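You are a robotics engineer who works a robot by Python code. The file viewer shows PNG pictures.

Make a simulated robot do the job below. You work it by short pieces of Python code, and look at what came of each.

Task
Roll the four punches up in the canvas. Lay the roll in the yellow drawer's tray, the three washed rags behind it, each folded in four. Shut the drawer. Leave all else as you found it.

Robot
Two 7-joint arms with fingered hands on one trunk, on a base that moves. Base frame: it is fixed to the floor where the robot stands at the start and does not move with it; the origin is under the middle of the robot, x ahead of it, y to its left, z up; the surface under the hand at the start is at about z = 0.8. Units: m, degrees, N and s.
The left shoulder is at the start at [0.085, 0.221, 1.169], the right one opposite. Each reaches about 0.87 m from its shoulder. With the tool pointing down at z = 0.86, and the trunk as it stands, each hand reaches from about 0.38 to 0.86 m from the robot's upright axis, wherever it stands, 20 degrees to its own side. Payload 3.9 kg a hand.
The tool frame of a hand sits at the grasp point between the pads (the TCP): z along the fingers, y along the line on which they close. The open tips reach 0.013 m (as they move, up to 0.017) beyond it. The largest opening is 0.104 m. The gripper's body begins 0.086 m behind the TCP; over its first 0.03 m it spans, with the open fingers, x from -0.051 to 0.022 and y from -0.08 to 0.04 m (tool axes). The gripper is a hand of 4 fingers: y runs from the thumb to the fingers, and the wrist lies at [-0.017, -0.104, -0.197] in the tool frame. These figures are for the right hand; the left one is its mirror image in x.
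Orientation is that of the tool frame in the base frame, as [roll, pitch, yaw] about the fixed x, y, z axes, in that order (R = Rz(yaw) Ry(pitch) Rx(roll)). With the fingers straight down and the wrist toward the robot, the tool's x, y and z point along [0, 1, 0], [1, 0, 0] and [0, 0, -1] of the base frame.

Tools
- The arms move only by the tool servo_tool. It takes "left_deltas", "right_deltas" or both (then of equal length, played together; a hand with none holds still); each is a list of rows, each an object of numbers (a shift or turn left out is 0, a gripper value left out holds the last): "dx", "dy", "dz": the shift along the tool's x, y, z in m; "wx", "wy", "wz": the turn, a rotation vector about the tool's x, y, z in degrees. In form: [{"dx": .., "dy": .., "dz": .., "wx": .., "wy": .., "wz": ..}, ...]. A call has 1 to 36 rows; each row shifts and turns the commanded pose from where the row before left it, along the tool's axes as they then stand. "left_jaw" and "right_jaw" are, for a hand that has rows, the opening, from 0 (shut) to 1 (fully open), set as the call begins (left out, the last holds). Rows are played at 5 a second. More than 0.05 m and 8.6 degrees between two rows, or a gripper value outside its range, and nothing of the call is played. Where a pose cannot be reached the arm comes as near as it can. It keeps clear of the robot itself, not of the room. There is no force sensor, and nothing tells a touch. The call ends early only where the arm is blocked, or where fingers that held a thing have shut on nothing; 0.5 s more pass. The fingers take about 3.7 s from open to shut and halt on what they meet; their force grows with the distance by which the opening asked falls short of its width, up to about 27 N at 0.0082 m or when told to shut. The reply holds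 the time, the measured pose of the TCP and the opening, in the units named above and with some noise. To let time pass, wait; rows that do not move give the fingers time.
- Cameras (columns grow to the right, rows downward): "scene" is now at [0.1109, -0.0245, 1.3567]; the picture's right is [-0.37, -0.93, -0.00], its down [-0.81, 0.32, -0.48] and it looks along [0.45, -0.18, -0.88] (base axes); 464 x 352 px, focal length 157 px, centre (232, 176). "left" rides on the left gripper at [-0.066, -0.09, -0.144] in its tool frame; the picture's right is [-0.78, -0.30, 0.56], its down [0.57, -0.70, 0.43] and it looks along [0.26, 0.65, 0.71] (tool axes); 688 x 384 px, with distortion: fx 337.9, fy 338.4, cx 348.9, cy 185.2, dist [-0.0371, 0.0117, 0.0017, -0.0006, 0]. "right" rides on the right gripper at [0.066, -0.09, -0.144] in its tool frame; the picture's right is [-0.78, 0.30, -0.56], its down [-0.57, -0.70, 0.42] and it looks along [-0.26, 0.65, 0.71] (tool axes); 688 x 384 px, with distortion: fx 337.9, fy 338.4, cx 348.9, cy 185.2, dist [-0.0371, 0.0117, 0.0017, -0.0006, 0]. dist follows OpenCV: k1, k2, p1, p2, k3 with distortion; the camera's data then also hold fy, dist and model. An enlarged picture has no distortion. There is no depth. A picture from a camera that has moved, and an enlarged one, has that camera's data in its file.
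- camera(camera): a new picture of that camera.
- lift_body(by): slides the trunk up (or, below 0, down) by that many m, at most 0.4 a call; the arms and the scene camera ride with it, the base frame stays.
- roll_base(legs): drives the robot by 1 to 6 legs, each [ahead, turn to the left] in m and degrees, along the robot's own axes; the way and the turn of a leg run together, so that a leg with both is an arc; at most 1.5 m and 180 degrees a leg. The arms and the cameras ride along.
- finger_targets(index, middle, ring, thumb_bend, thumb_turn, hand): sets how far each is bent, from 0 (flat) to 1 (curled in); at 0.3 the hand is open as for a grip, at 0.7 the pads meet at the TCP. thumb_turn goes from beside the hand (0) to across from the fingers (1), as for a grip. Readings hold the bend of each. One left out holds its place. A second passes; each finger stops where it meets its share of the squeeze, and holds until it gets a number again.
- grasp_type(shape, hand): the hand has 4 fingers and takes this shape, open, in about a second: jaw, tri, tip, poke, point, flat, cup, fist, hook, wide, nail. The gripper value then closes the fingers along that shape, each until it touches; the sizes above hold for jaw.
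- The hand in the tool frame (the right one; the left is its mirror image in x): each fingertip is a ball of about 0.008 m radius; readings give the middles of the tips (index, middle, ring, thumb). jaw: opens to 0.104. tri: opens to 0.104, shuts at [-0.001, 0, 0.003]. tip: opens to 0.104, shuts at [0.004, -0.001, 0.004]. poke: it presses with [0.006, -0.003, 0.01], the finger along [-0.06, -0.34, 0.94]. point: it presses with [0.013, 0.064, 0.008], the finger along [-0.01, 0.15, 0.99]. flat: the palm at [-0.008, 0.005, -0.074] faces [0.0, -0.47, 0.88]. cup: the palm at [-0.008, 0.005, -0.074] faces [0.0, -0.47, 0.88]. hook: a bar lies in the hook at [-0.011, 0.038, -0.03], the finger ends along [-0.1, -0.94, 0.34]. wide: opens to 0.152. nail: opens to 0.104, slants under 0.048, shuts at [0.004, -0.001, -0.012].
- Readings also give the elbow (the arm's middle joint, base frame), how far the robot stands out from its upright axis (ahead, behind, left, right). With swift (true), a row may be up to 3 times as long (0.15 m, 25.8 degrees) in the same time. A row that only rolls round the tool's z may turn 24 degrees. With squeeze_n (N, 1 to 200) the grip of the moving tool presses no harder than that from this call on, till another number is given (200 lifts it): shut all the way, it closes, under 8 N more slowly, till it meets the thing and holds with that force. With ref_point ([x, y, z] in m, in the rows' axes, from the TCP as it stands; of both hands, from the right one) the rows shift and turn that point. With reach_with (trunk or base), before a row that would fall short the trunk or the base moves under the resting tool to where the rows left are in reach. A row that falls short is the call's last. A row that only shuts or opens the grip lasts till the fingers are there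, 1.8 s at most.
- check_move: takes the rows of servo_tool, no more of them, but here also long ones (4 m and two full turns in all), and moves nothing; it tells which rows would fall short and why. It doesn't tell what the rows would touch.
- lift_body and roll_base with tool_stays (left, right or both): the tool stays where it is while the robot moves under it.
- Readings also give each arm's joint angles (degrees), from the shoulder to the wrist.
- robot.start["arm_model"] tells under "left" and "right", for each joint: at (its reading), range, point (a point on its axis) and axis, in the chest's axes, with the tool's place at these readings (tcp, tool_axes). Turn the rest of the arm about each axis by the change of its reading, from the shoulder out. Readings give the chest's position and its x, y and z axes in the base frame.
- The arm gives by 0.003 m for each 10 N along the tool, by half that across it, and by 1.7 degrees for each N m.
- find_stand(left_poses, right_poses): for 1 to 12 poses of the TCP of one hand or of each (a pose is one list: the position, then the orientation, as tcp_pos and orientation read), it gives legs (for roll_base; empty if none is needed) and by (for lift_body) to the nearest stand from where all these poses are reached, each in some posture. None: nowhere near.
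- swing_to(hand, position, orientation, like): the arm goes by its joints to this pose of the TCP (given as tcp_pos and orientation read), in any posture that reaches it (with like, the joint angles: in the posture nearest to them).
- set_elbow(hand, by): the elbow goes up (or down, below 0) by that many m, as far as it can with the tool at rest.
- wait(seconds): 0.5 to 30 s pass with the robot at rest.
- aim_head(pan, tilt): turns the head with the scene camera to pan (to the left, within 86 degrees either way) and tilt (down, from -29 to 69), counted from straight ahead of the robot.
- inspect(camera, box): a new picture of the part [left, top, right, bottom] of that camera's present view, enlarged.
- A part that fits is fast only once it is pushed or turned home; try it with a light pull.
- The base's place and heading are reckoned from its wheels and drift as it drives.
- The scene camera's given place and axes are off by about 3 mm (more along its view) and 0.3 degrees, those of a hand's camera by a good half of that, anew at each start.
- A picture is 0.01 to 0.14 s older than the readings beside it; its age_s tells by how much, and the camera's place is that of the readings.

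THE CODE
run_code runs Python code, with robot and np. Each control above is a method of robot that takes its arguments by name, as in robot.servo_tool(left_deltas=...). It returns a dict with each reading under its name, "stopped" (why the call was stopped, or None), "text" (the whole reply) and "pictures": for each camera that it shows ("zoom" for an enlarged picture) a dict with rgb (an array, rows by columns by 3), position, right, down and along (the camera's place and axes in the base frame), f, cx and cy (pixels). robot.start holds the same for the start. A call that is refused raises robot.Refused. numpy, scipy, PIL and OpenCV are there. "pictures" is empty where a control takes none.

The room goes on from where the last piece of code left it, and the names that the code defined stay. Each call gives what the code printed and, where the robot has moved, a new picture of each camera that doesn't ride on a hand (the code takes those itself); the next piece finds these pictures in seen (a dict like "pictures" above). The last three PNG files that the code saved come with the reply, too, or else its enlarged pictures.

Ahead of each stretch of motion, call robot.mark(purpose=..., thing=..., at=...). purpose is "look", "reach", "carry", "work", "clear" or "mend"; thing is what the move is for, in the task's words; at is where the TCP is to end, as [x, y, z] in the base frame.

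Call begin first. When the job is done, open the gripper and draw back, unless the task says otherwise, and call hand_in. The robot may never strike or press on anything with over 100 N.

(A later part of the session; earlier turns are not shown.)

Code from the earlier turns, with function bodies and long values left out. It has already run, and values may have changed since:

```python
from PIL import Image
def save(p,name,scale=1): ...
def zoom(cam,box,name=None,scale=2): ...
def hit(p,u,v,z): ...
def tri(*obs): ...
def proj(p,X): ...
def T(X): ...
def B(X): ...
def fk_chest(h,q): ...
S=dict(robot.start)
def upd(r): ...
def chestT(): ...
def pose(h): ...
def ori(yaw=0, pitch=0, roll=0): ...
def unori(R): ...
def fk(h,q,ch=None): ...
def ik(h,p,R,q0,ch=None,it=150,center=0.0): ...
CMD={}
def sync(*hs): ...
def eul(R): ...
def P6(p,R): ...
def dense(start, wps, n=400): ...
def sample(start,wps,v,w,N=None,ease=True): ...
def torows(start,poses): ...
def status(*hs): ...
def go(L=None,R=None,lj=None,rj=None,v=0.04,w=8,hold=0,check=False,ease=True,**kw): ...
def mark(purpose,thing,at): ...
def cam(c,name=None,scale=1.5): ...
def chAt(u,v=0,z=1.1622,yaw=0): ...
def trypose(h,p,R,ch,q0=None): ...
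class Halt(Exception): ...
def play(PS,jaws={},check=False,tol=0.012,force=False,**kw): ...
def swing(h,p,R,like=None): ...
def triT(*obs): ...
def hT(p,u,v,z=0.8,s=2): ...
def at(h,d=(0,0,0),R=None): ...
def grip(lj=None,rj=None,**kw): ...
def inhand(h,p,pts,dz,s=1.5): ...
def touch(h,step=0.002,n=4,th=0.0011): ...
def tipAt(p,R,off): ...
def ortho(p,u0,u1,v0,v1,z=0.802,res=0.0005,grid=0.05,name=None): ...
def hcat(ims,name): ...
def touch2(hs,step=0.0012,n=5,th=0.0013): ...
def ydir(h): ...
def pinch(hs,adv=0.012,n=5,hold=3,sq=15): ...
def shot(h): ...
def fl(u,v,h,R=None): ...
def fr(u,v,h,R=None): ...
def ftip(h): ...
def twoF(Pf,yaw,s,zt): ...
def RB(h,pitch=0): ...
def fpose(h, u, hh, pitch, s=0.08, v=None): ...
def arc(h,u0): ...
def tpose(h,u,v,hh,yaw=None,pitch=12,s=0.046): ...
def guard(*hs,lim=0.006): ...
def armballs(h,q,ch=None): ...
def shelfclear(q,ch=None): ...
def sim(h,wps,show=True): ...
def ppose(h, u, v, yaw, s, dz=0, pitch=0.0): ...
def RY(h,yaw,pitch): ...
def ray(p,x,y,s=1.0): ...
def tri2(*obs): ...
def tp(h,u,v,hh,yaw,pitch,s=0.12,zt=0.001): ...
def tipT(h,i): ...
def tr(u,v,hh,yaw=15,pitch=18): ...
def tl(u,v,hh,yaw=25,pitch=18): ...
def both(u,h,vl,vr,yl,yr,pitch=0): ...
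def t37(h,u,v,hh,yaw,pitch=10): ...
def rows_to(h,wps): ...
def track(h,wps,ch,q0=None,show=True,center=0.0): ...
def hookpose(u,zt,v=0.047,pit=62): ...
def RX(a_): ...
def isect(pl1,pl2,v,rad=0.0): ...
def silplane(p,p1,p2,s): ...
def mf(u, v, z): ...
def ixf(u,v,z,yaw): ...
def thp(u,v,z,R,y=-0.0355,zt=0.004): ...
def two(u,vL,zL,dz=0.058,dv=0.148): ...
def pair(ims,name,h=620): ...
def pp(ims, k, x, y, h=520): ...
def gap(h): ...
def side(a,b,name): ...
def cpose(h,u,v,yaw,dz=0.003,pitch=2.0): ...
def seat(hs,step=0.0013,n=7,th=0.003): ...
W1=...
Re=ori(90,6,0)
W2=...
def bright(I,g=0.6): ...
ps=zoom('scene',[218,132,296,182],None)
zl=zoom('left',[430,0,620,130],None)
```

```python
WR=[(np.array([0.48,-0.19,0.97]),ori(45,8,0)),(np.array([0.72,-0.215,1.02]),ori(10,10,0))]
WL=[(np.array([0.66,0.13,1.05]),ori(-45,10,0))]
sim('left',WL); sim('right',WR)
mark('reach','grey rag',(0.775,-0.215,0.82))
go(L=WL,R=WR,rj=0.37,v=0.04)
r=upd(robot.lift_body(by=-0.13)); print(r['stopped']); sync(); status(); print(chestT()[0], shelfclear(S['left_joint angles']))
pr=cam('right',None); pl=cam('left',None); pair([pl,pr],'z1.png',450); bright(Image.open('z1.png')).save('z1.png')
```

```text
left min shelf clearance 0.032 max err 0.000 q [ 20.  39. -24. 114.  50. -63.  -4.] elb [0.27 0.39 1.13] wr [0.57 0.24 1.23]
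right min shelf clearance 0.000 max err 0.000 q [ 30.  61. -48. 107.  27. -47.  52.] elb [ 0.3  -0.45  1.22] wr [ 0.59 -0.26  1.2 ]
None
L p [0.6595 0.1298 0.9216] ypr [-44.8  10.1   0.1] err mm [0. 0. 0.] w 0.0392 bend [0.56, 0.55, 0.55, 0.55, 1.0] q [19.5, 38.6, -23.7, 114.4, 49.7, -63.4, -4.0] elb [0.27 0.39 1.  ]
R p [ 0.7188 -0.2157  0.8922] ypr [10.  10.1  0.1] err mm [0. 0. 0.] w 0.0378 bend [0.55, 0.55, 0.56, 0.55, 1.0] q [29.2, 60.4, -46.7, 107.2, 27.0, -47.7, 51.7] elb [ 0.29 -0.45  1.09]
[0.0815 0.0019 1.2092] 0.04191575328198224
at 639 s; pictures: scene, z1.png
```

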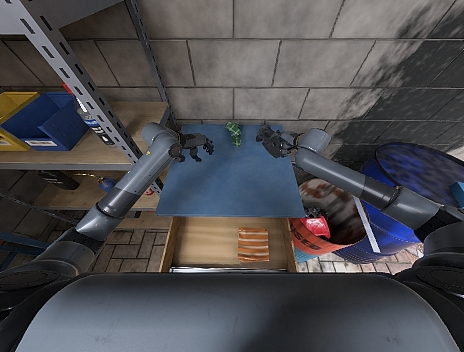

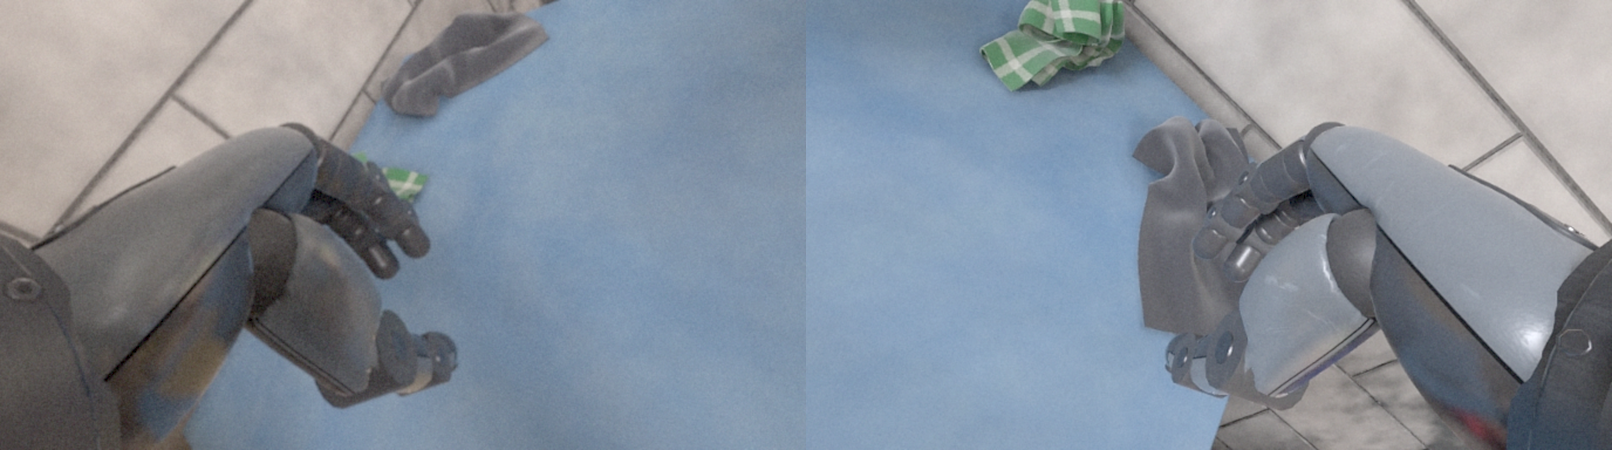

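```python
s_=450/384
C1=hT(pr,1144-806,326,0.803,s_); print(C1, tri2((pr,1144-806,326,s_),(pl,550,37,s_)))
P=t37('right',C1[0]+0.017,C1[1]-0.003,0.002,10,16)
mark('reach','grey rag',P[0])
go(R=[(P[0]+np.array([-0.004,0,0.025]),P[1]),P],v=0.03)
seat(['right'],th=0.0022)
dz=CMD['right'][0][2]-P[0][2]; print(dz)
Pm=[t37('right',u,v,0.002+dz,y,16) for u,v,y in [(0.70,-0.175,15),(0.63,-0.13,22),(0.555,-0.10,30)]]
mark('work','grey rag',Pm[-1][0])
sim('right',Pm)
go(R=Pm,v=0.025)
status('right')
ps=zoom('scene',[150,115,310,225],None)
bright(ortho(ps,0.42,1.0,-0.33,0.30,z=0.805,res=0.0007,grid=0.05)).save('o.png')
pr=cam('right',None); pl=cam('left',None); pair([pl,pr],'z1.png',450); bright(Image.open('z1.png')).save('z1.png')
```

```text
[ 0.748 -0.216  0.803] (array([ 0.7437, -0.2146,  0.809 ]), np.float64(0.1))
right z 0.8223 cmd 0.8194 [0.55, 0.55, 0.56, 0.55, 1.0]
-0.0033799999999998276
right min shelf clearance 0.000 max err 0.000 q [ 10.  53. -53. 119.  -1. -37.  51.] elb [ 0.22 -0.43  1.02] wr [ 0.45 -0.18  0.98]
R p [ 0.5777 -0.0869  0.8224] ypr [30.  16.2 -0.1] err mm [1.  0.5 3. ] w 0.0381 bend [0.55, 0.55, 0.56, 0.55, 1.0] q [10.5, 53.6, -53.5, 119.6, -1.7, -37.5, 52.4] elb [ 0.22 -0.44  1.03]
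at 644 s; pictures: scene, o.png, z1.png
```

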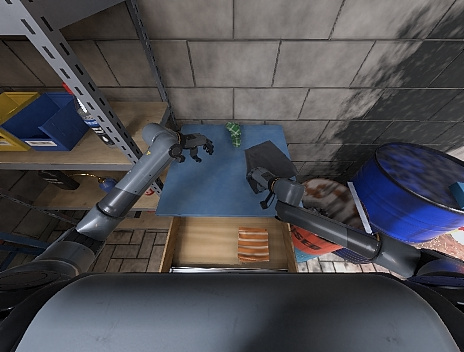

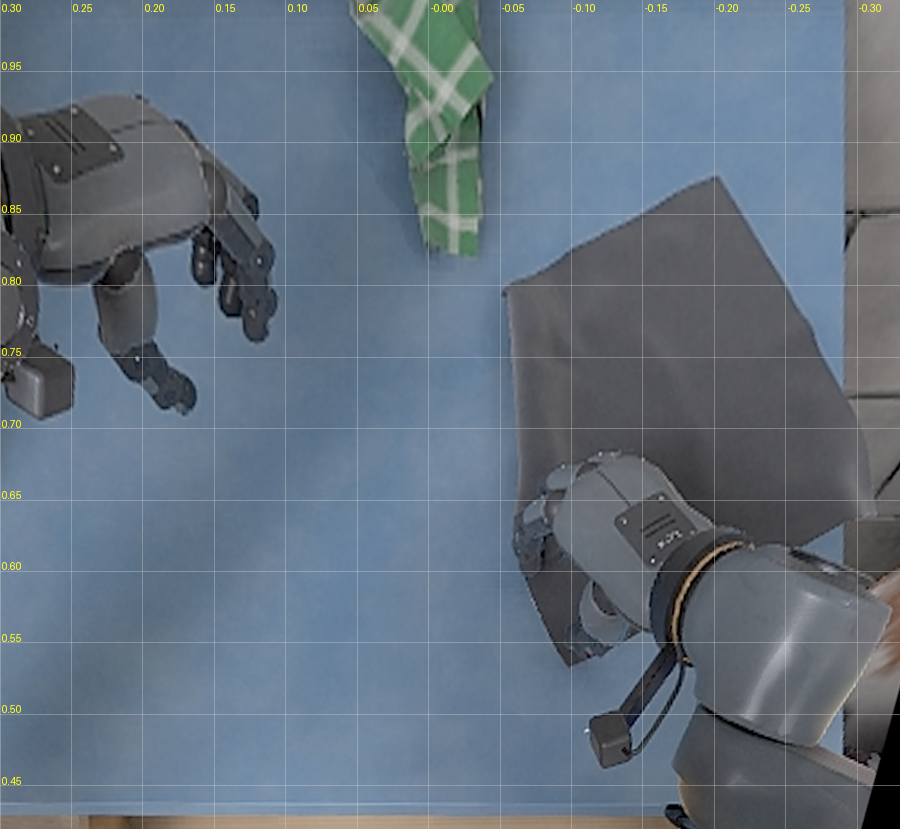

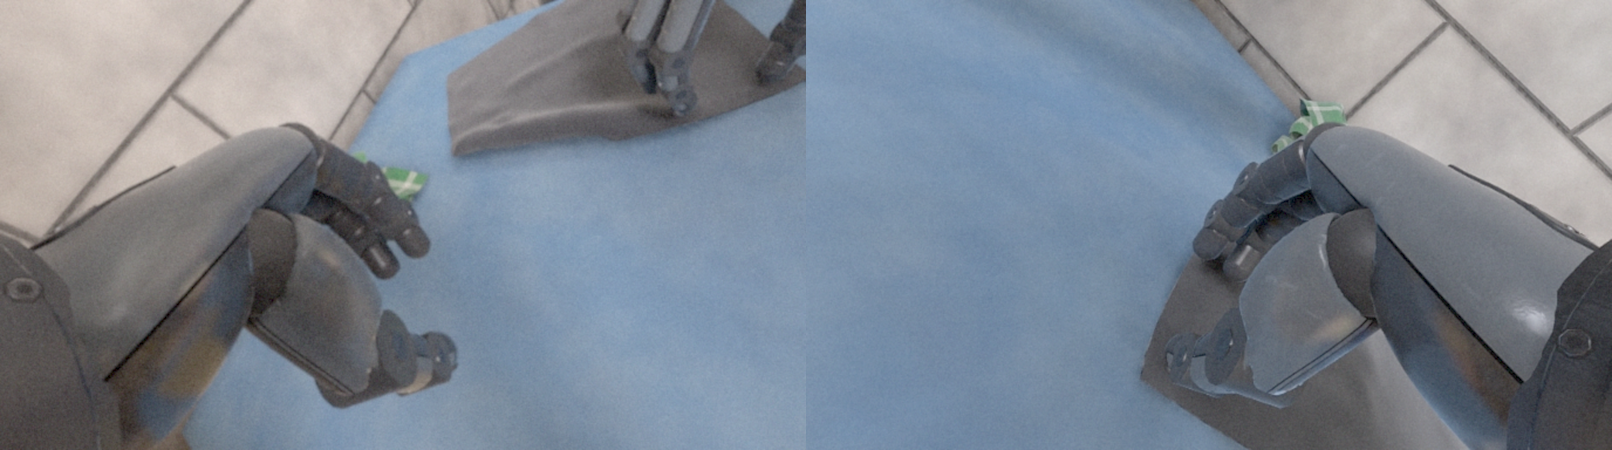

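```python
Pm=[t37('right',u,v,0.002+dz,y,16) for u,v,y in [(0.555,-0.03,36),(0.56,0.06,44),(0.56,0.135,50)]]
WL=[(np.array([0.72,0.14,1.03]),ori(-25,15,0))]
sim('right',Pm); sim('left',WL)
mark('work','grey rag',Pm[-1][0])
go(L=[WL[0],WL[0],WL[0]],R=Pm,v=0.025,check=True)
go(L=WL,R=Pm,v=0.025)
status()
ps=zoom('scene',[150,115,310,225],None)
bright(ortho(ps,0.42,1.0,-0.33,0.30,z=0.805,res=0.0007,grid=0.05)).save('o.png')
pr=cam('right',None); pl=cam('left',None); pair([pl,pr],'z1.png',450); bright(Image.open('z1.png')).save('z1.png')
```

```text
right min shelf clearance 0.000 max err 0.000 q [ 35.  23. -71.  98.   7. -41.  42.] elb [ 0.34 -0.29  0.99] wr [0.49 0.03 0.98]
left min shelf clearance 0.043 max err 0.000 q [ 30.  35. -21. 113.  35. -71.  18.] elb [0.32 0.37 1.02] wr [0.59 0.22 1.19]
11 rows: ok
L p [0.7204 0.1397 1.0295] ypr [-25.1  14.8  -0.1] err mm [ 0.4 -0.3 -0.5] w 0.0392 bend [0.56, 0.55, 0.55, 0.55, 1.0] q [30.6, 35.0, -21.0, 112.7, 35.3, -71.2, 17.7] elb [0.32 0.37 1.02]
R p [0.5756 0.1546 0.8222] ypr [49.9 15.8 -0.2] err mm [-0.5  0.3  2.8] w 0.0389 bend [0.55, 0.55, 0.56, 0.54, 1.0] q [34.3, 22.8, -69.8, 98.6, 7.6, -42.2, 41.0] elb [ 0.34 -0.29  0.99]
at 647 s; pictures: scene, o.png, z1.png
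```

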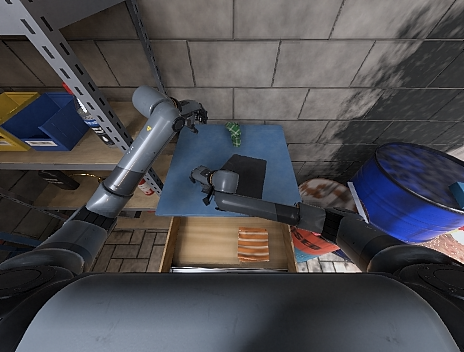

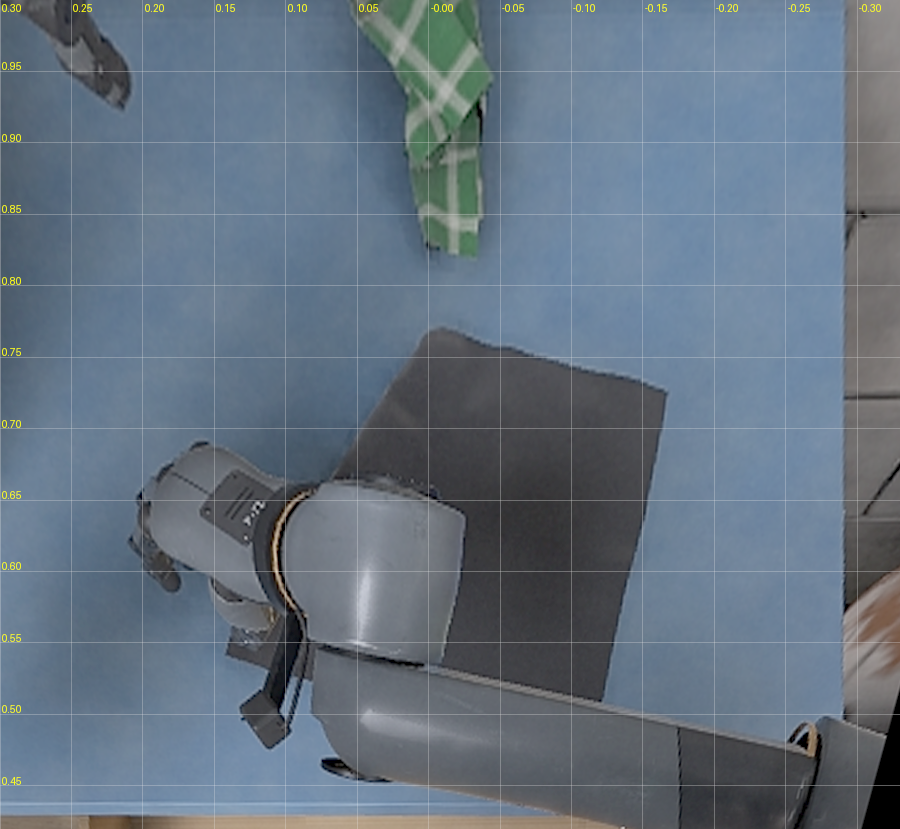

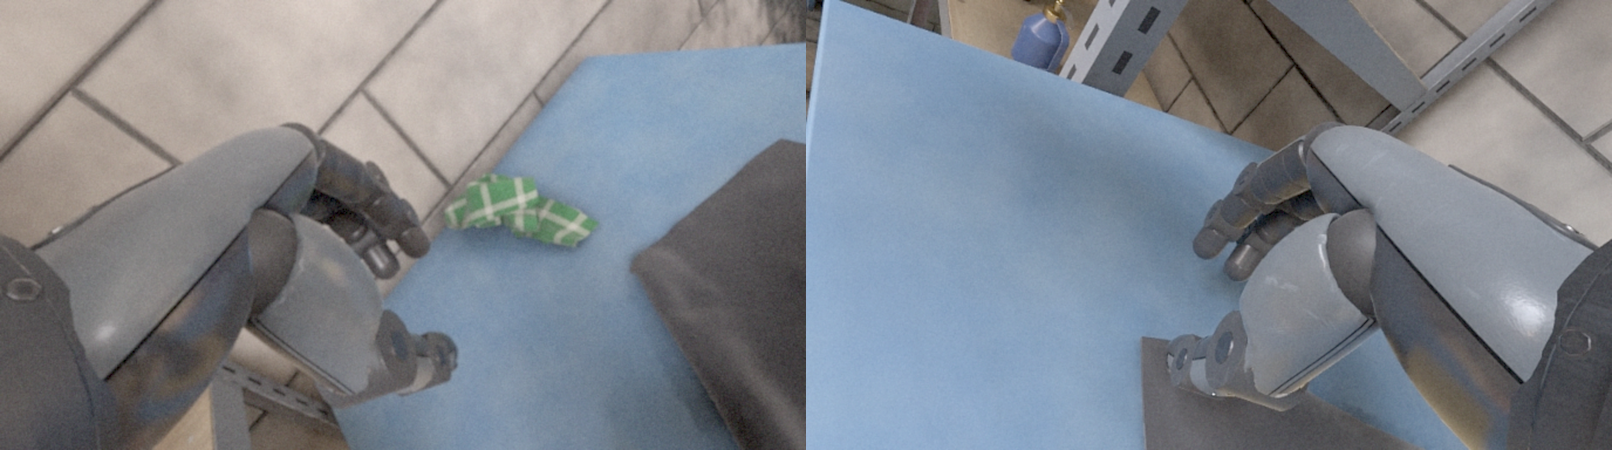

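```python
P=t37('right',0.612,-0.105,0.002+dz,45,16)
mark('reach','grey rag',P[0])
go(R=[at('right',(0,0,0.02)),(P[0]+np.array([-0.01,0.05,0.035]),P[1]),(P[0]+np.array([0,0,0.012]),P[1]),P],v=0.04)
print(pose('right')[0]-CMD['right'][0])
Pm=[t37('right',0.585,-0.20,0.002+dz,45,16)]
mark('work','grey rag',Pm[-1][0])
go(R=Pm,v=0.03)
ps=zoom('scene',[150,115,310,225],None)
bright(ortho(ps,0.42,0.9,-0.36,0.25,z=0.805,res=0.0007,grid=0.05)).save('o.png')
pl=cam('left','z1.png'); bright(Image.open('z1.png')).save('z1.png')
```

```text
[-0.0001 -0.0004  0.0026]
at 651 s; pictures: scene, o.png, z1.png
```

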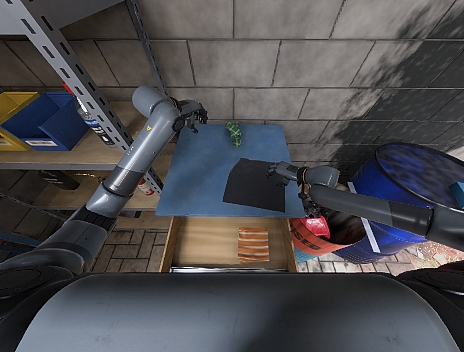

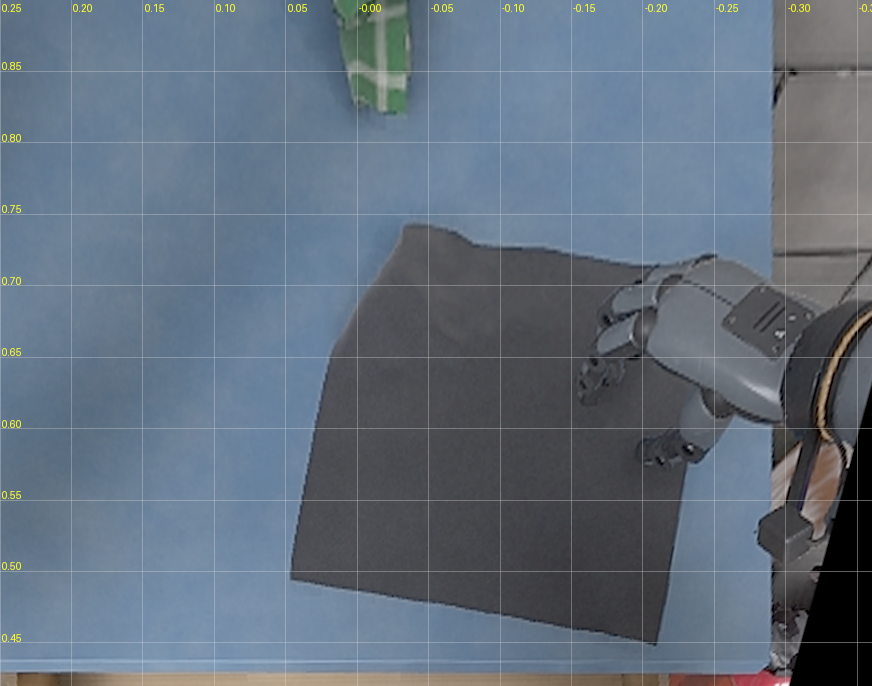

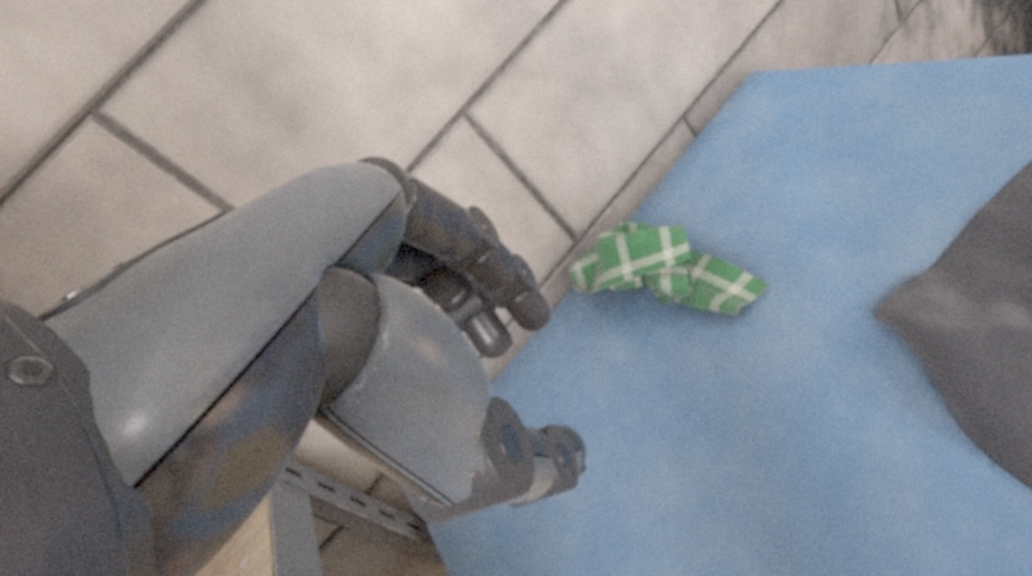

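```python
Pm=[t37('right',0.577,-0.270,0.002+dz,45,16)]
mark('work','grey rag',Pm[-1][0])
WL=[(np.array([0.66,0.10,0.93]),ori(-40,12,0))]
sim('left',WL)
go(R=Pm,L=WL,v=0.03)
ps=zoom('scene',[150,115,310,225],None)
bright(ortho(ps,0.40,0.9,-0.38,0.20,z=0.805,res=0.0007,grid=0.05)).save('o.png')
pl=cam('left','z1.png'); bright(Image.open('z1.png')).save('z1.png')
```

```text
left min shelf clearance 0.062 max err 0.000 q [ 20.  35. -27. 116.  40. -63.   5.] elb [0.27 0.38 0.99] wr [0.56 0.2  1.1 ]
at 653 s; pictures: scene, o.png, z1.png
```

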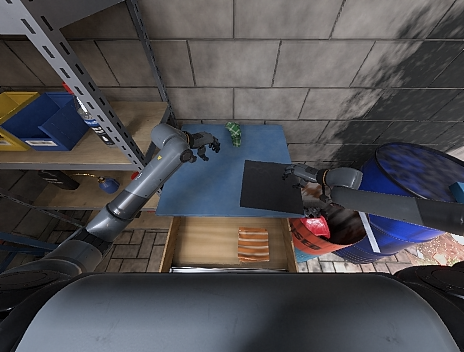

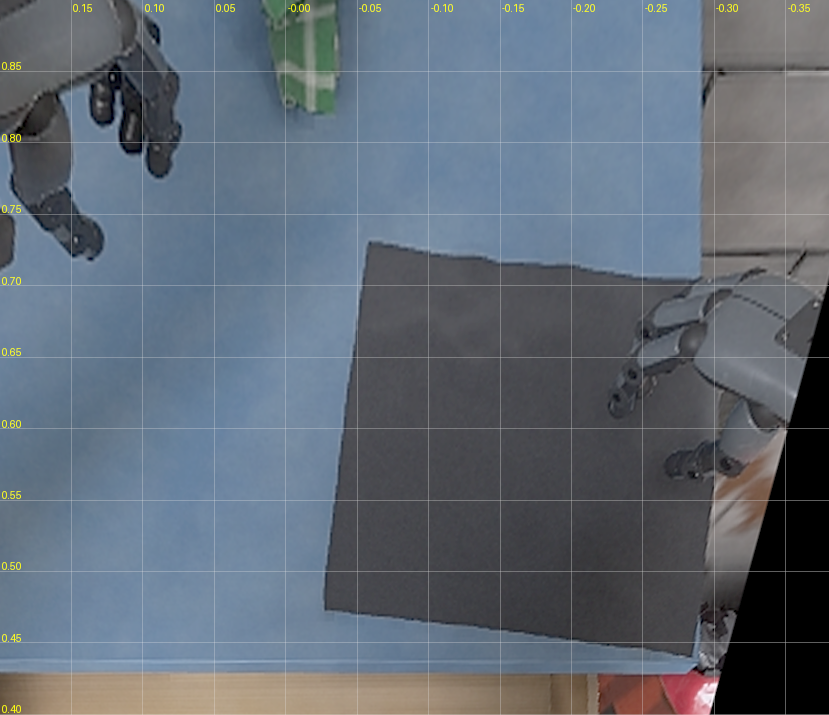

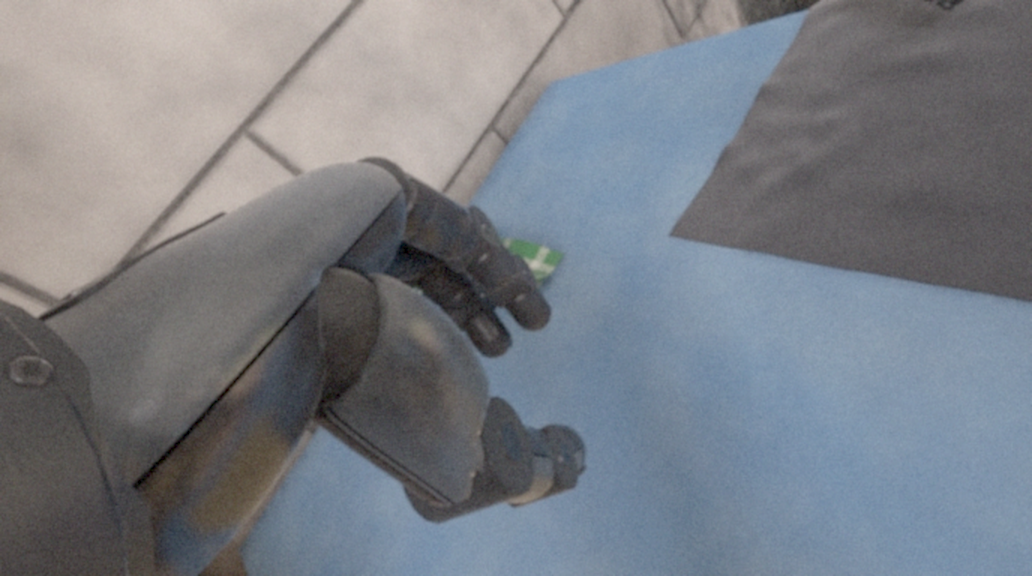

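```python
print('C2 left cam',hT(pl,672,236,0.807,1.5))
PL=cpose('left',0.605,-0.066,-14,0.0,0.7); PR=cpose('right',0.581,-0.266,-3,0.002,0.7)
WL=[(PL[0]+np.array([0,0,0.04]),PL[1])]; WR=[at('right',(0,0,0.02)),(PR[0]+np.array([0,0,0.04]),PR[1])]
sim('left',WL+[PL]); sim('right',WR+[PR])
go(L=WL+[PL],R=WR+[PR],check=True)
mark('reach','grey rag',PR[0])
go(L=WL,R=WR,v=0.035)
status()
pl=cam('left'); pr=cam('right')
a=ortho(pl,0.50,0.78,-0.34,0.0,z=0.807,res=0.0005,grid=0.02); b=ortho(pr,0.50,0.78,-0.34,0.0,z=0.803,res=0.0005,grid=0.02); side(bright(a),bright(b),'o.png')
ps=zoom('scene',[220,145,330,225],None)
bright(ortho(ps,0.42,0.78,-0.36,0.02,z=0.804,res=0.0005,grid=0.02)).save('z3.png')
```

```text
C2 left cam [ 0.7351 -0.0541  0.807 ]
left min shelf clearance 0.092 max err 0.000 q [ 23.   9. -53.  95.  -4. -75.  49.] elb [0.29 0.24 0.95] wr [ 0.51 -0.02  1.01]
right min shelf clearance 0.000 max err 0.000 q [  5.  68. -42. 122.  15. -55.  68.] elb [ 0.2  -0.48  1.09] wr [ 0.47 -0.28  1.01]
9 rows: ok
L p [ 0.6054 -0.0663  0.858 ] ypr [-14.1   0.6   0.1] err mm [ 0.4 -0.3  0.2] w 0.0392 bend [0.56, 0.55, 0.55, 0.55, 1.0] q [29.0, 12.4, -54.8, 100.7, 2.0, -80.4, 51.6] elb [0.31 0.25 0.97]
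R p [ 0.5801 -0.266   0.8549] ypr [-3.1  0.6 -0.3] err mm [-0.9 -0.  -1.1] w 0.0383 bend [0.55, 0.55, 0.56, 0.55, 1.0] q [6.4, 72.6, -38.9, 127.3, 20.2, -58.2, 68.1] elb [ 0.2  -0.49  1.11]
at 656 s; pictures: scene, o.png, z3.png
```

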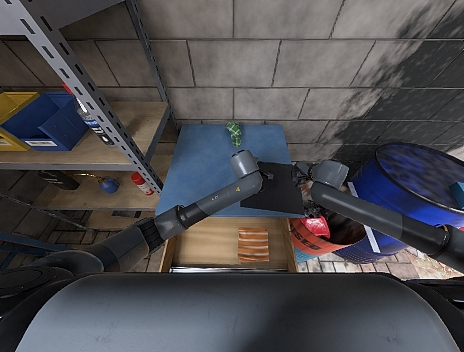

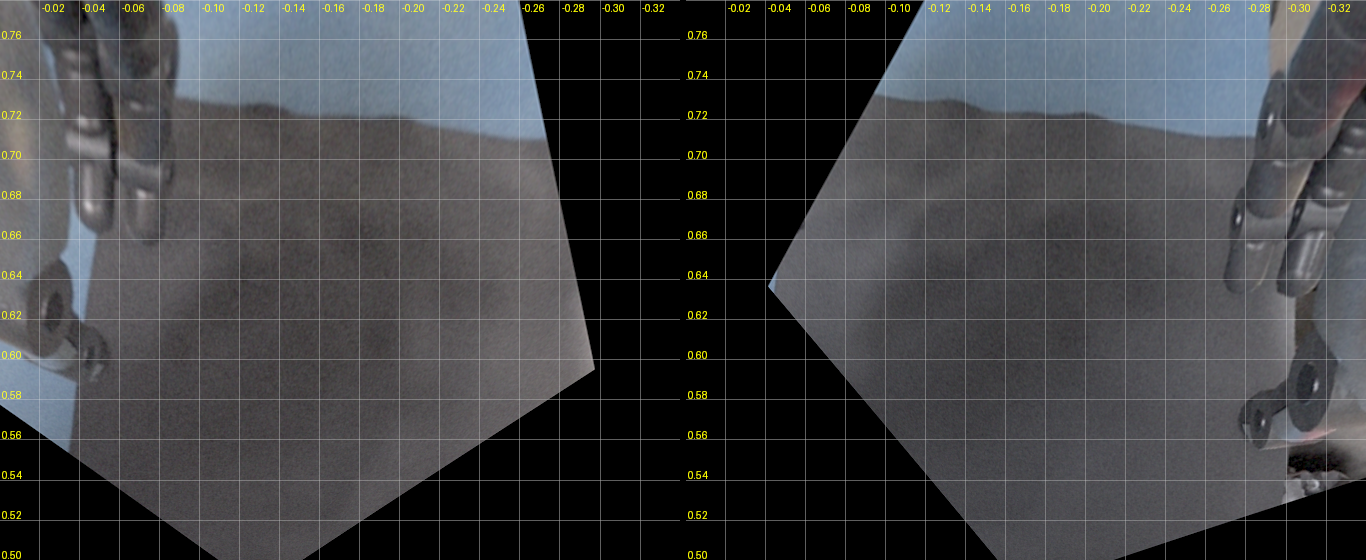

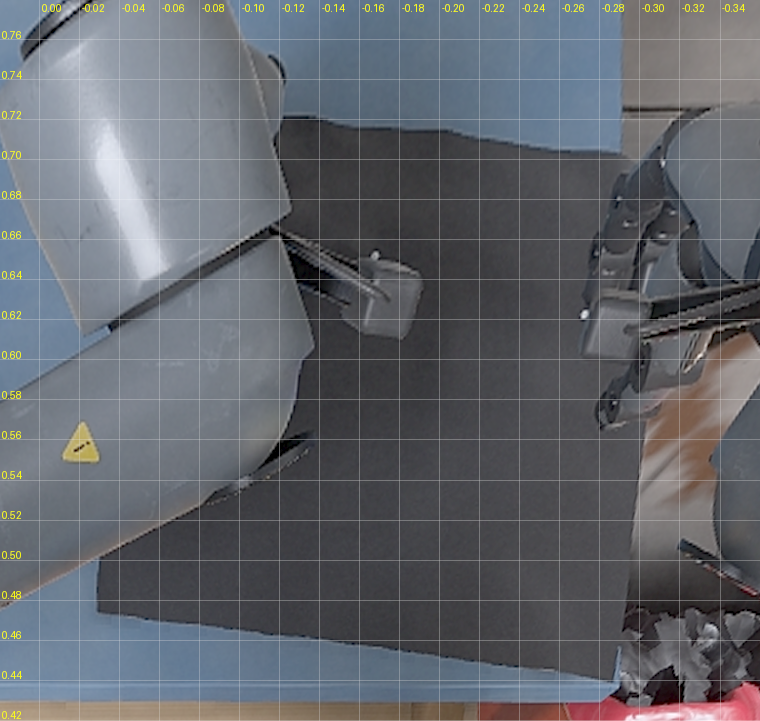

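```python
go(L=PL,R=PR,v=0.02)
seat(['left','right'],th=0.003)
mark('work','grey rag',(0.72,-0.08,0.96))
pinch(['left','right'],adv=0.004,n=6,hold=3,sq=20)
print(gap('left'),gap('right'),S['left_bend'],S['right_bend'])
zl=zoom('left',[240,130,500,384],None); zr=zoom('right',[190,130,450,384],None); pair([zl,zr],'z1.png',450); bright(Image.open('z1.png')).save('z1.png')
ps=zoom('scene',[220,145,330,225],None)
bright(ortho(ps,0.42,0.78,-0.36,0.02,z=0.804,res=0.0005,grid=0.02)).save('z3.png')
```

```text
left z 0.8176 cmd 0.8144 [0.55, 0.55, 0.55, 0.54, 1.0]
right z 0.8145 cmd 0.8113 [0.55, 0.55, 0.56, 0.55, 1.0]
(np.float64(15.7), np.float64(17.0)) (np.float64(14.9), np.float64(16.9)) [0.7, 0.7, 0.72, 0.7, 1.0] [0.7, 0.71, 0.72, 0.69, 1.0]
at 662 s; pictures: scene, z1.png, z3.png
```

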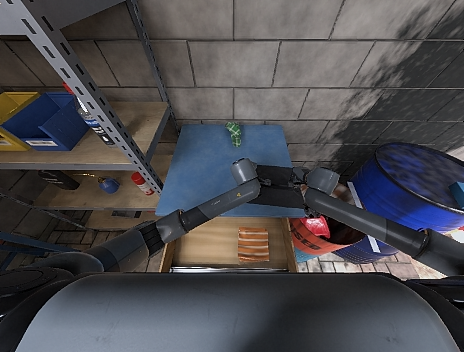

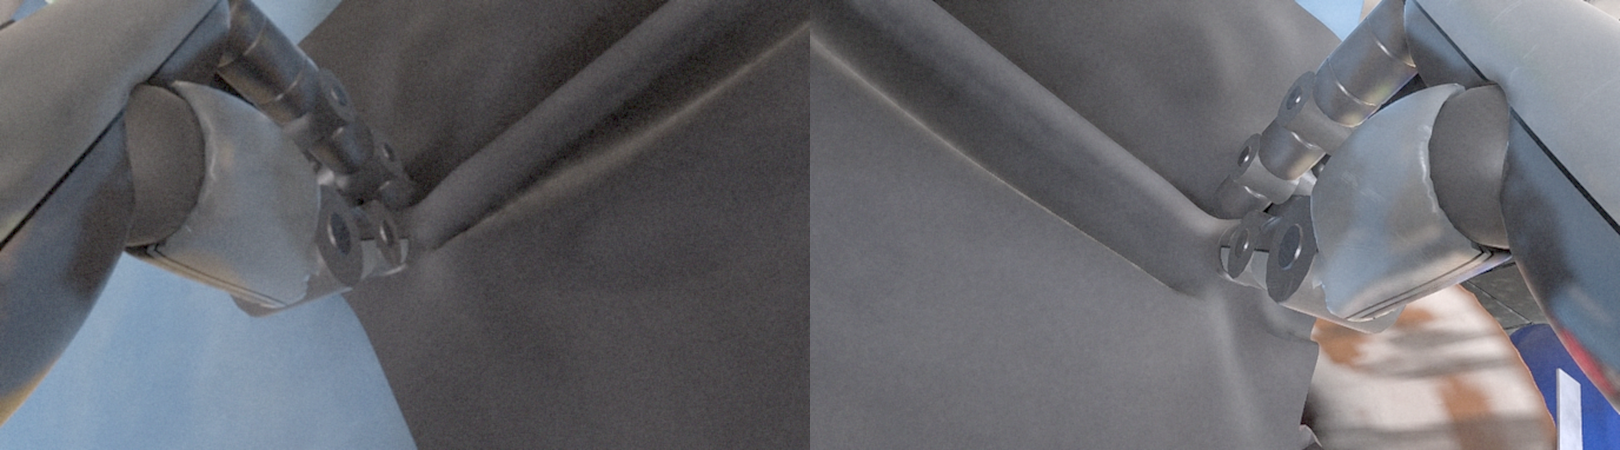

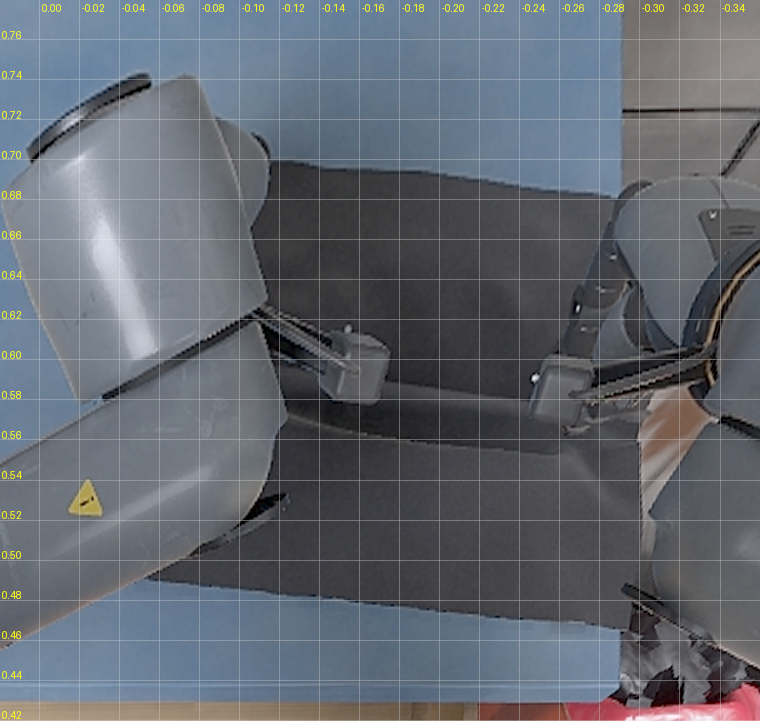

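```python
WL=[(np.array([0.625,-0.05,0.885]),ori(-13,8,0)),(np.array([0.675,0.03,0.955]),ori(-9,14,0)),(np.array([0.735,0.11,0.952]),ori(-5,12,0))]
WR=[(np.array([0.603,-0.25,0.882]),ori(-2,8,0)),(np.array([0.662,-0.171,0.952]),ori(2,14,0)),(np.array([0.735,-0.091,0.949]),ori(5,12,0))]
sim('left',WL); sim('right',WR)
go(L=WL,R=WR,v=0.028)
print(gap('left'),gap('right'))
ps=zoom('scene',[175,110,295,200],'z3.png',scale=2); bright(Image.open('z3.png')).save('z3.png')
pl=cam('left',None); pr=cam('right',None); pair([pl,pr],'z2.png',450); bright(Image.open('z2.png')).save('z2.png')
```

```text
left min shelf clearance 0.128 max err 0.000 q [ 31.  28. -35. 103.  10. -72.  43.] elb [0.33 0.33 1.  ] wr [0.59 0.14 1.12]
right min shelf clearance 0.000 max err 0.000 q [ 42.  44. -51. 105.  18. -67.  62.] elb [ 0.36 -0.38  1.07] wr [ 0.59 -0.12  1.12]
(np.float64(15.7), np.float64(16.0)) (np.float64(14.9), np.float64(17.8))
at 666 s; pictures: scene, z3.png, z2.png
```

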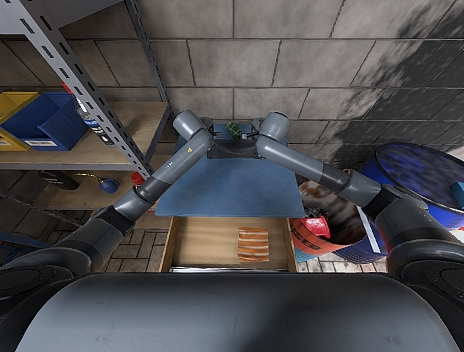

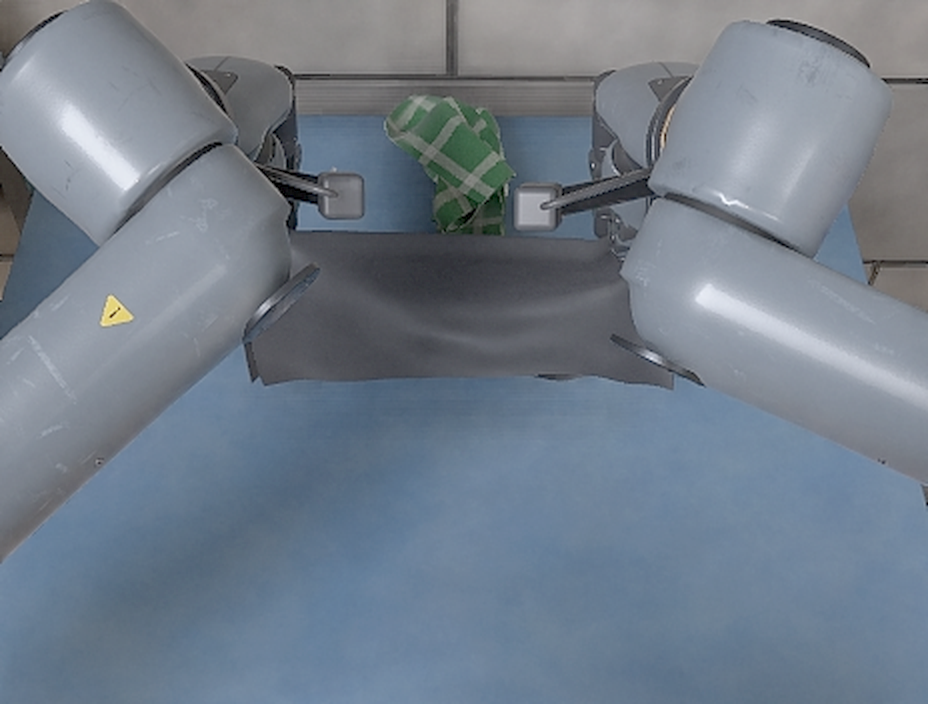

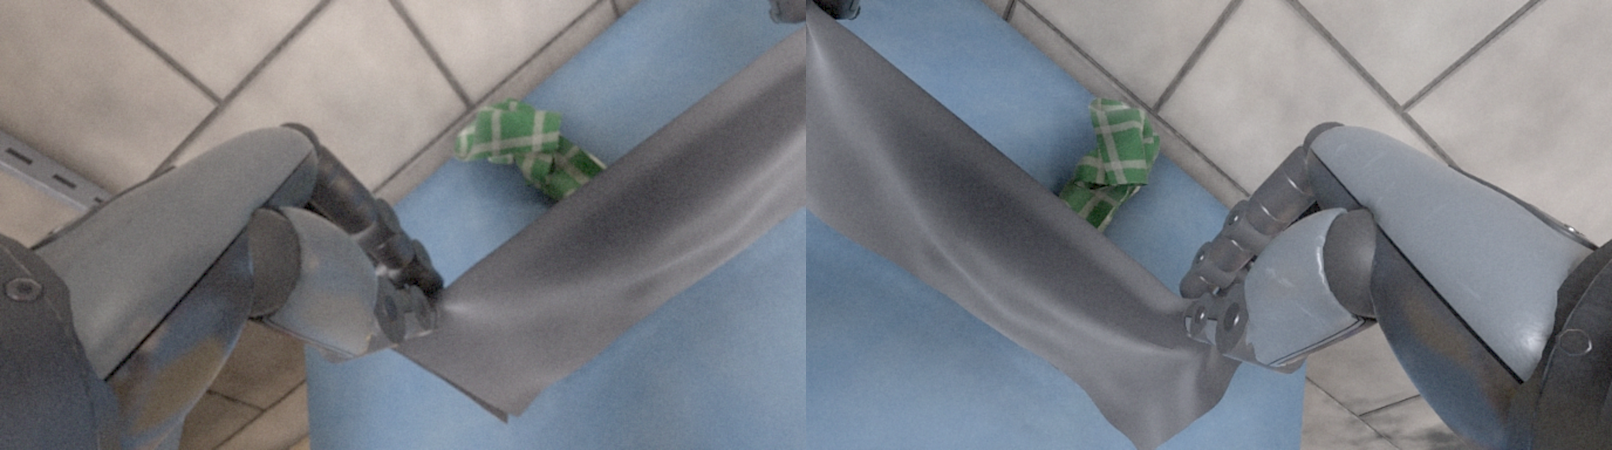

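```python
path=[(0.705,0.926,14,0),(0.66,0.902,14,2),(0.605,0.864,14,5),(0.565,0.834,14,7),(0.545,0.827,14,8)]
WL=[(np.array([u,0.11,z+0.002]),ori(-5-y,p,0)) for u,z,p,y in path]
WR=[(np.array([u,-0.091,z-0.001]),ori(5+y,p,0)) for u,z,p,y in path]
sim('left',WL); sim('right',WR)
mark('work','grey rag',WR[-1][0])
go(L=WL,R=WR,v=0.022)
status(); print(gap('left'),gap('right'))
ps=zoom('scene',[175,130,295,220],'z3.png',scale=2); bright(Image.open('z3.png')).save('z3.png')
pl=cam('left',None); pr=cam('right',None); pair([pl,pr],'z2.png',450); bright(Image.open('z2.png')).save('z2.png')
```

```text
left min shelf clearance 0.135 max err 0.000 q [ -5.  38. -44. 125. -14. -55.  49.] elb [0.14 0.39 0.97] wr [0.4  0.16 0.99]
right min shelf clearance 0.000 max err 0.000 q [ 11.  54. -61. 125. -15. -57.  74.] elb [ 0.22 -0.43  1.02] wr [ 0.4  -0.14  0.99]
L p [0.5459 0.1082 0.8292] ypr [-12.9  13.9  -0.3] err mm [ 0.9 -1.8  0.2] w 0.0 bend [0.7, 0.7, 0.72, 0.7, 1.0] q [-4.8, 37.4, -44.0, 124.7, -13.4, -54.9, 49.1] elb [0.14 0.39 0.97]
R p [ 0.545  -0.0902  0.8255] ypr [13.  14.1  0. ] err mm [-0.   0.8 -0.5] w 0.0 bend [0.7, 0.71, 0.72, 0.69, 1.0] q [10.8, 53.0, -60.8, 124.9, -15.9, -57.1, 73.6] elb [ 0.22 -0.43  1.02]
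(np.float64(15.7), np.float64(16.0)) (np.float64(14.9), np.float64(17.3))
at 668 s; pictures: scene, z3.png, z2.png
```

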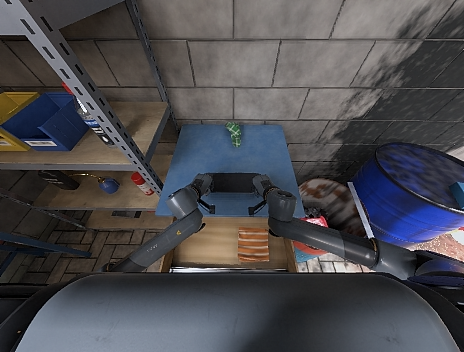

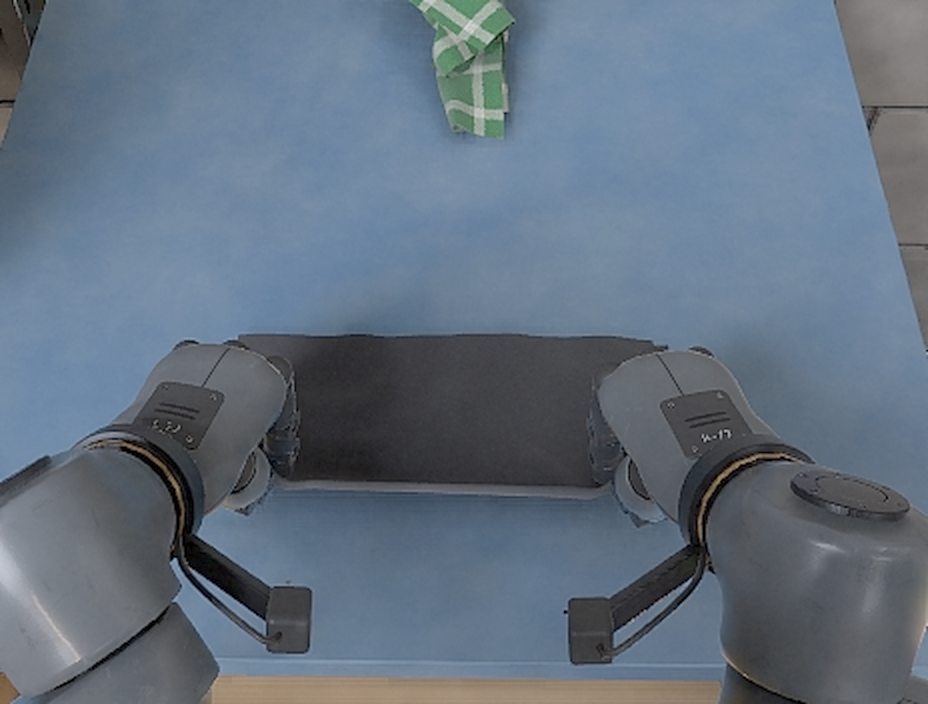

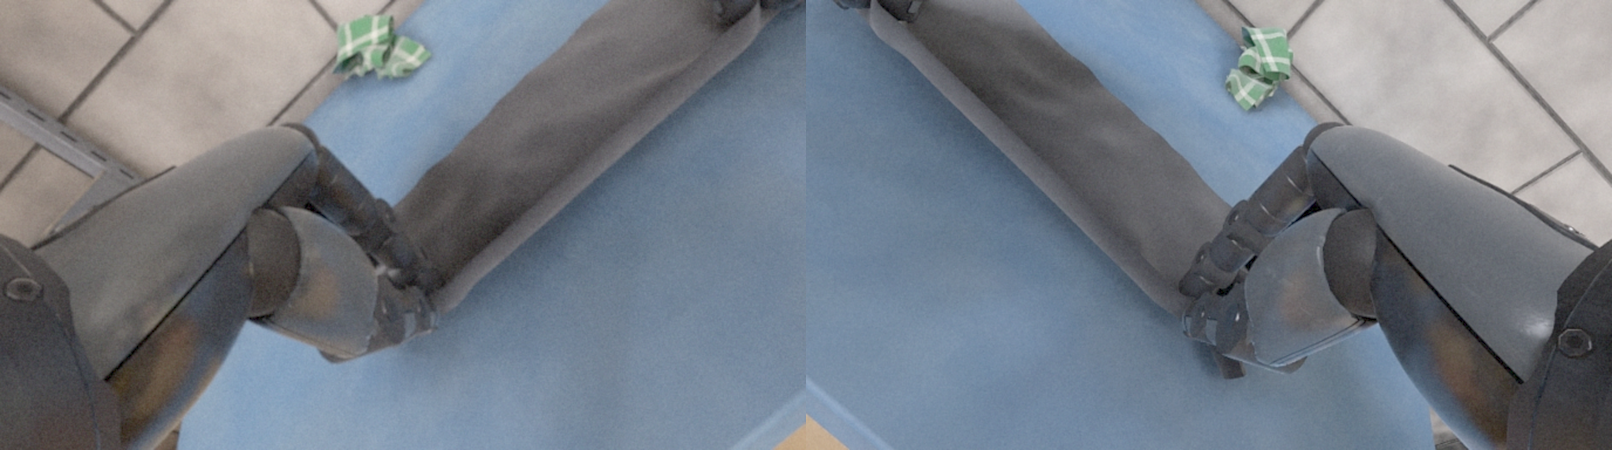

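```python
mark('clear','grey rag',(0.59,-0.12,0.88))
play({h:[at(h,np.array([-0.002,0,0.0005])*(i+1)) for i in range(5)] for h in('left','right')},{'left':0.3,'right':0.3})
WL=[at('left',(0,0.003,0.035)),(np.array([0.63,0.185,0.91]),ori(-22,10,0))]
WR=[at('right',(0,-0.003,0.035)),(np.array([0.585,-0.115,0.88]),ori(70,3,0))]
sim('left',WL); sim('right',WR)
go(L=WL,R=WR,lj=0.37,rj=0.37,v=0.035)
ps=zoom('scene',[185,150,285,215],None)
bright(ortho(ps,0.48,0.72,-0.17,0.19,z=0.806,res=0.0004,grid=0.02)).save('o.png')
pl=cam('left',None); pr=cam('right',None); pair([pl,pr],'z2.png',450); bright(Image.open('z2.png')).save('z2.png')
```

```text
left min shelf clearance 0.051 max err 0.000 q [ 11.  53. -29. 124.  29. -56.  30.] elb [0.22 0.44 1.03] wr [0.51 0.25 1.09]
right min shelf clearance 0.000 max err 0.000 q [ 60.  75. -79. 121.  88. -31. -17.] elb [ 0.33 -0.46  1.21] wr [ 0.56 -0.23  1.07]
at 672 s; pictures: scene, o.png, z2.png
```

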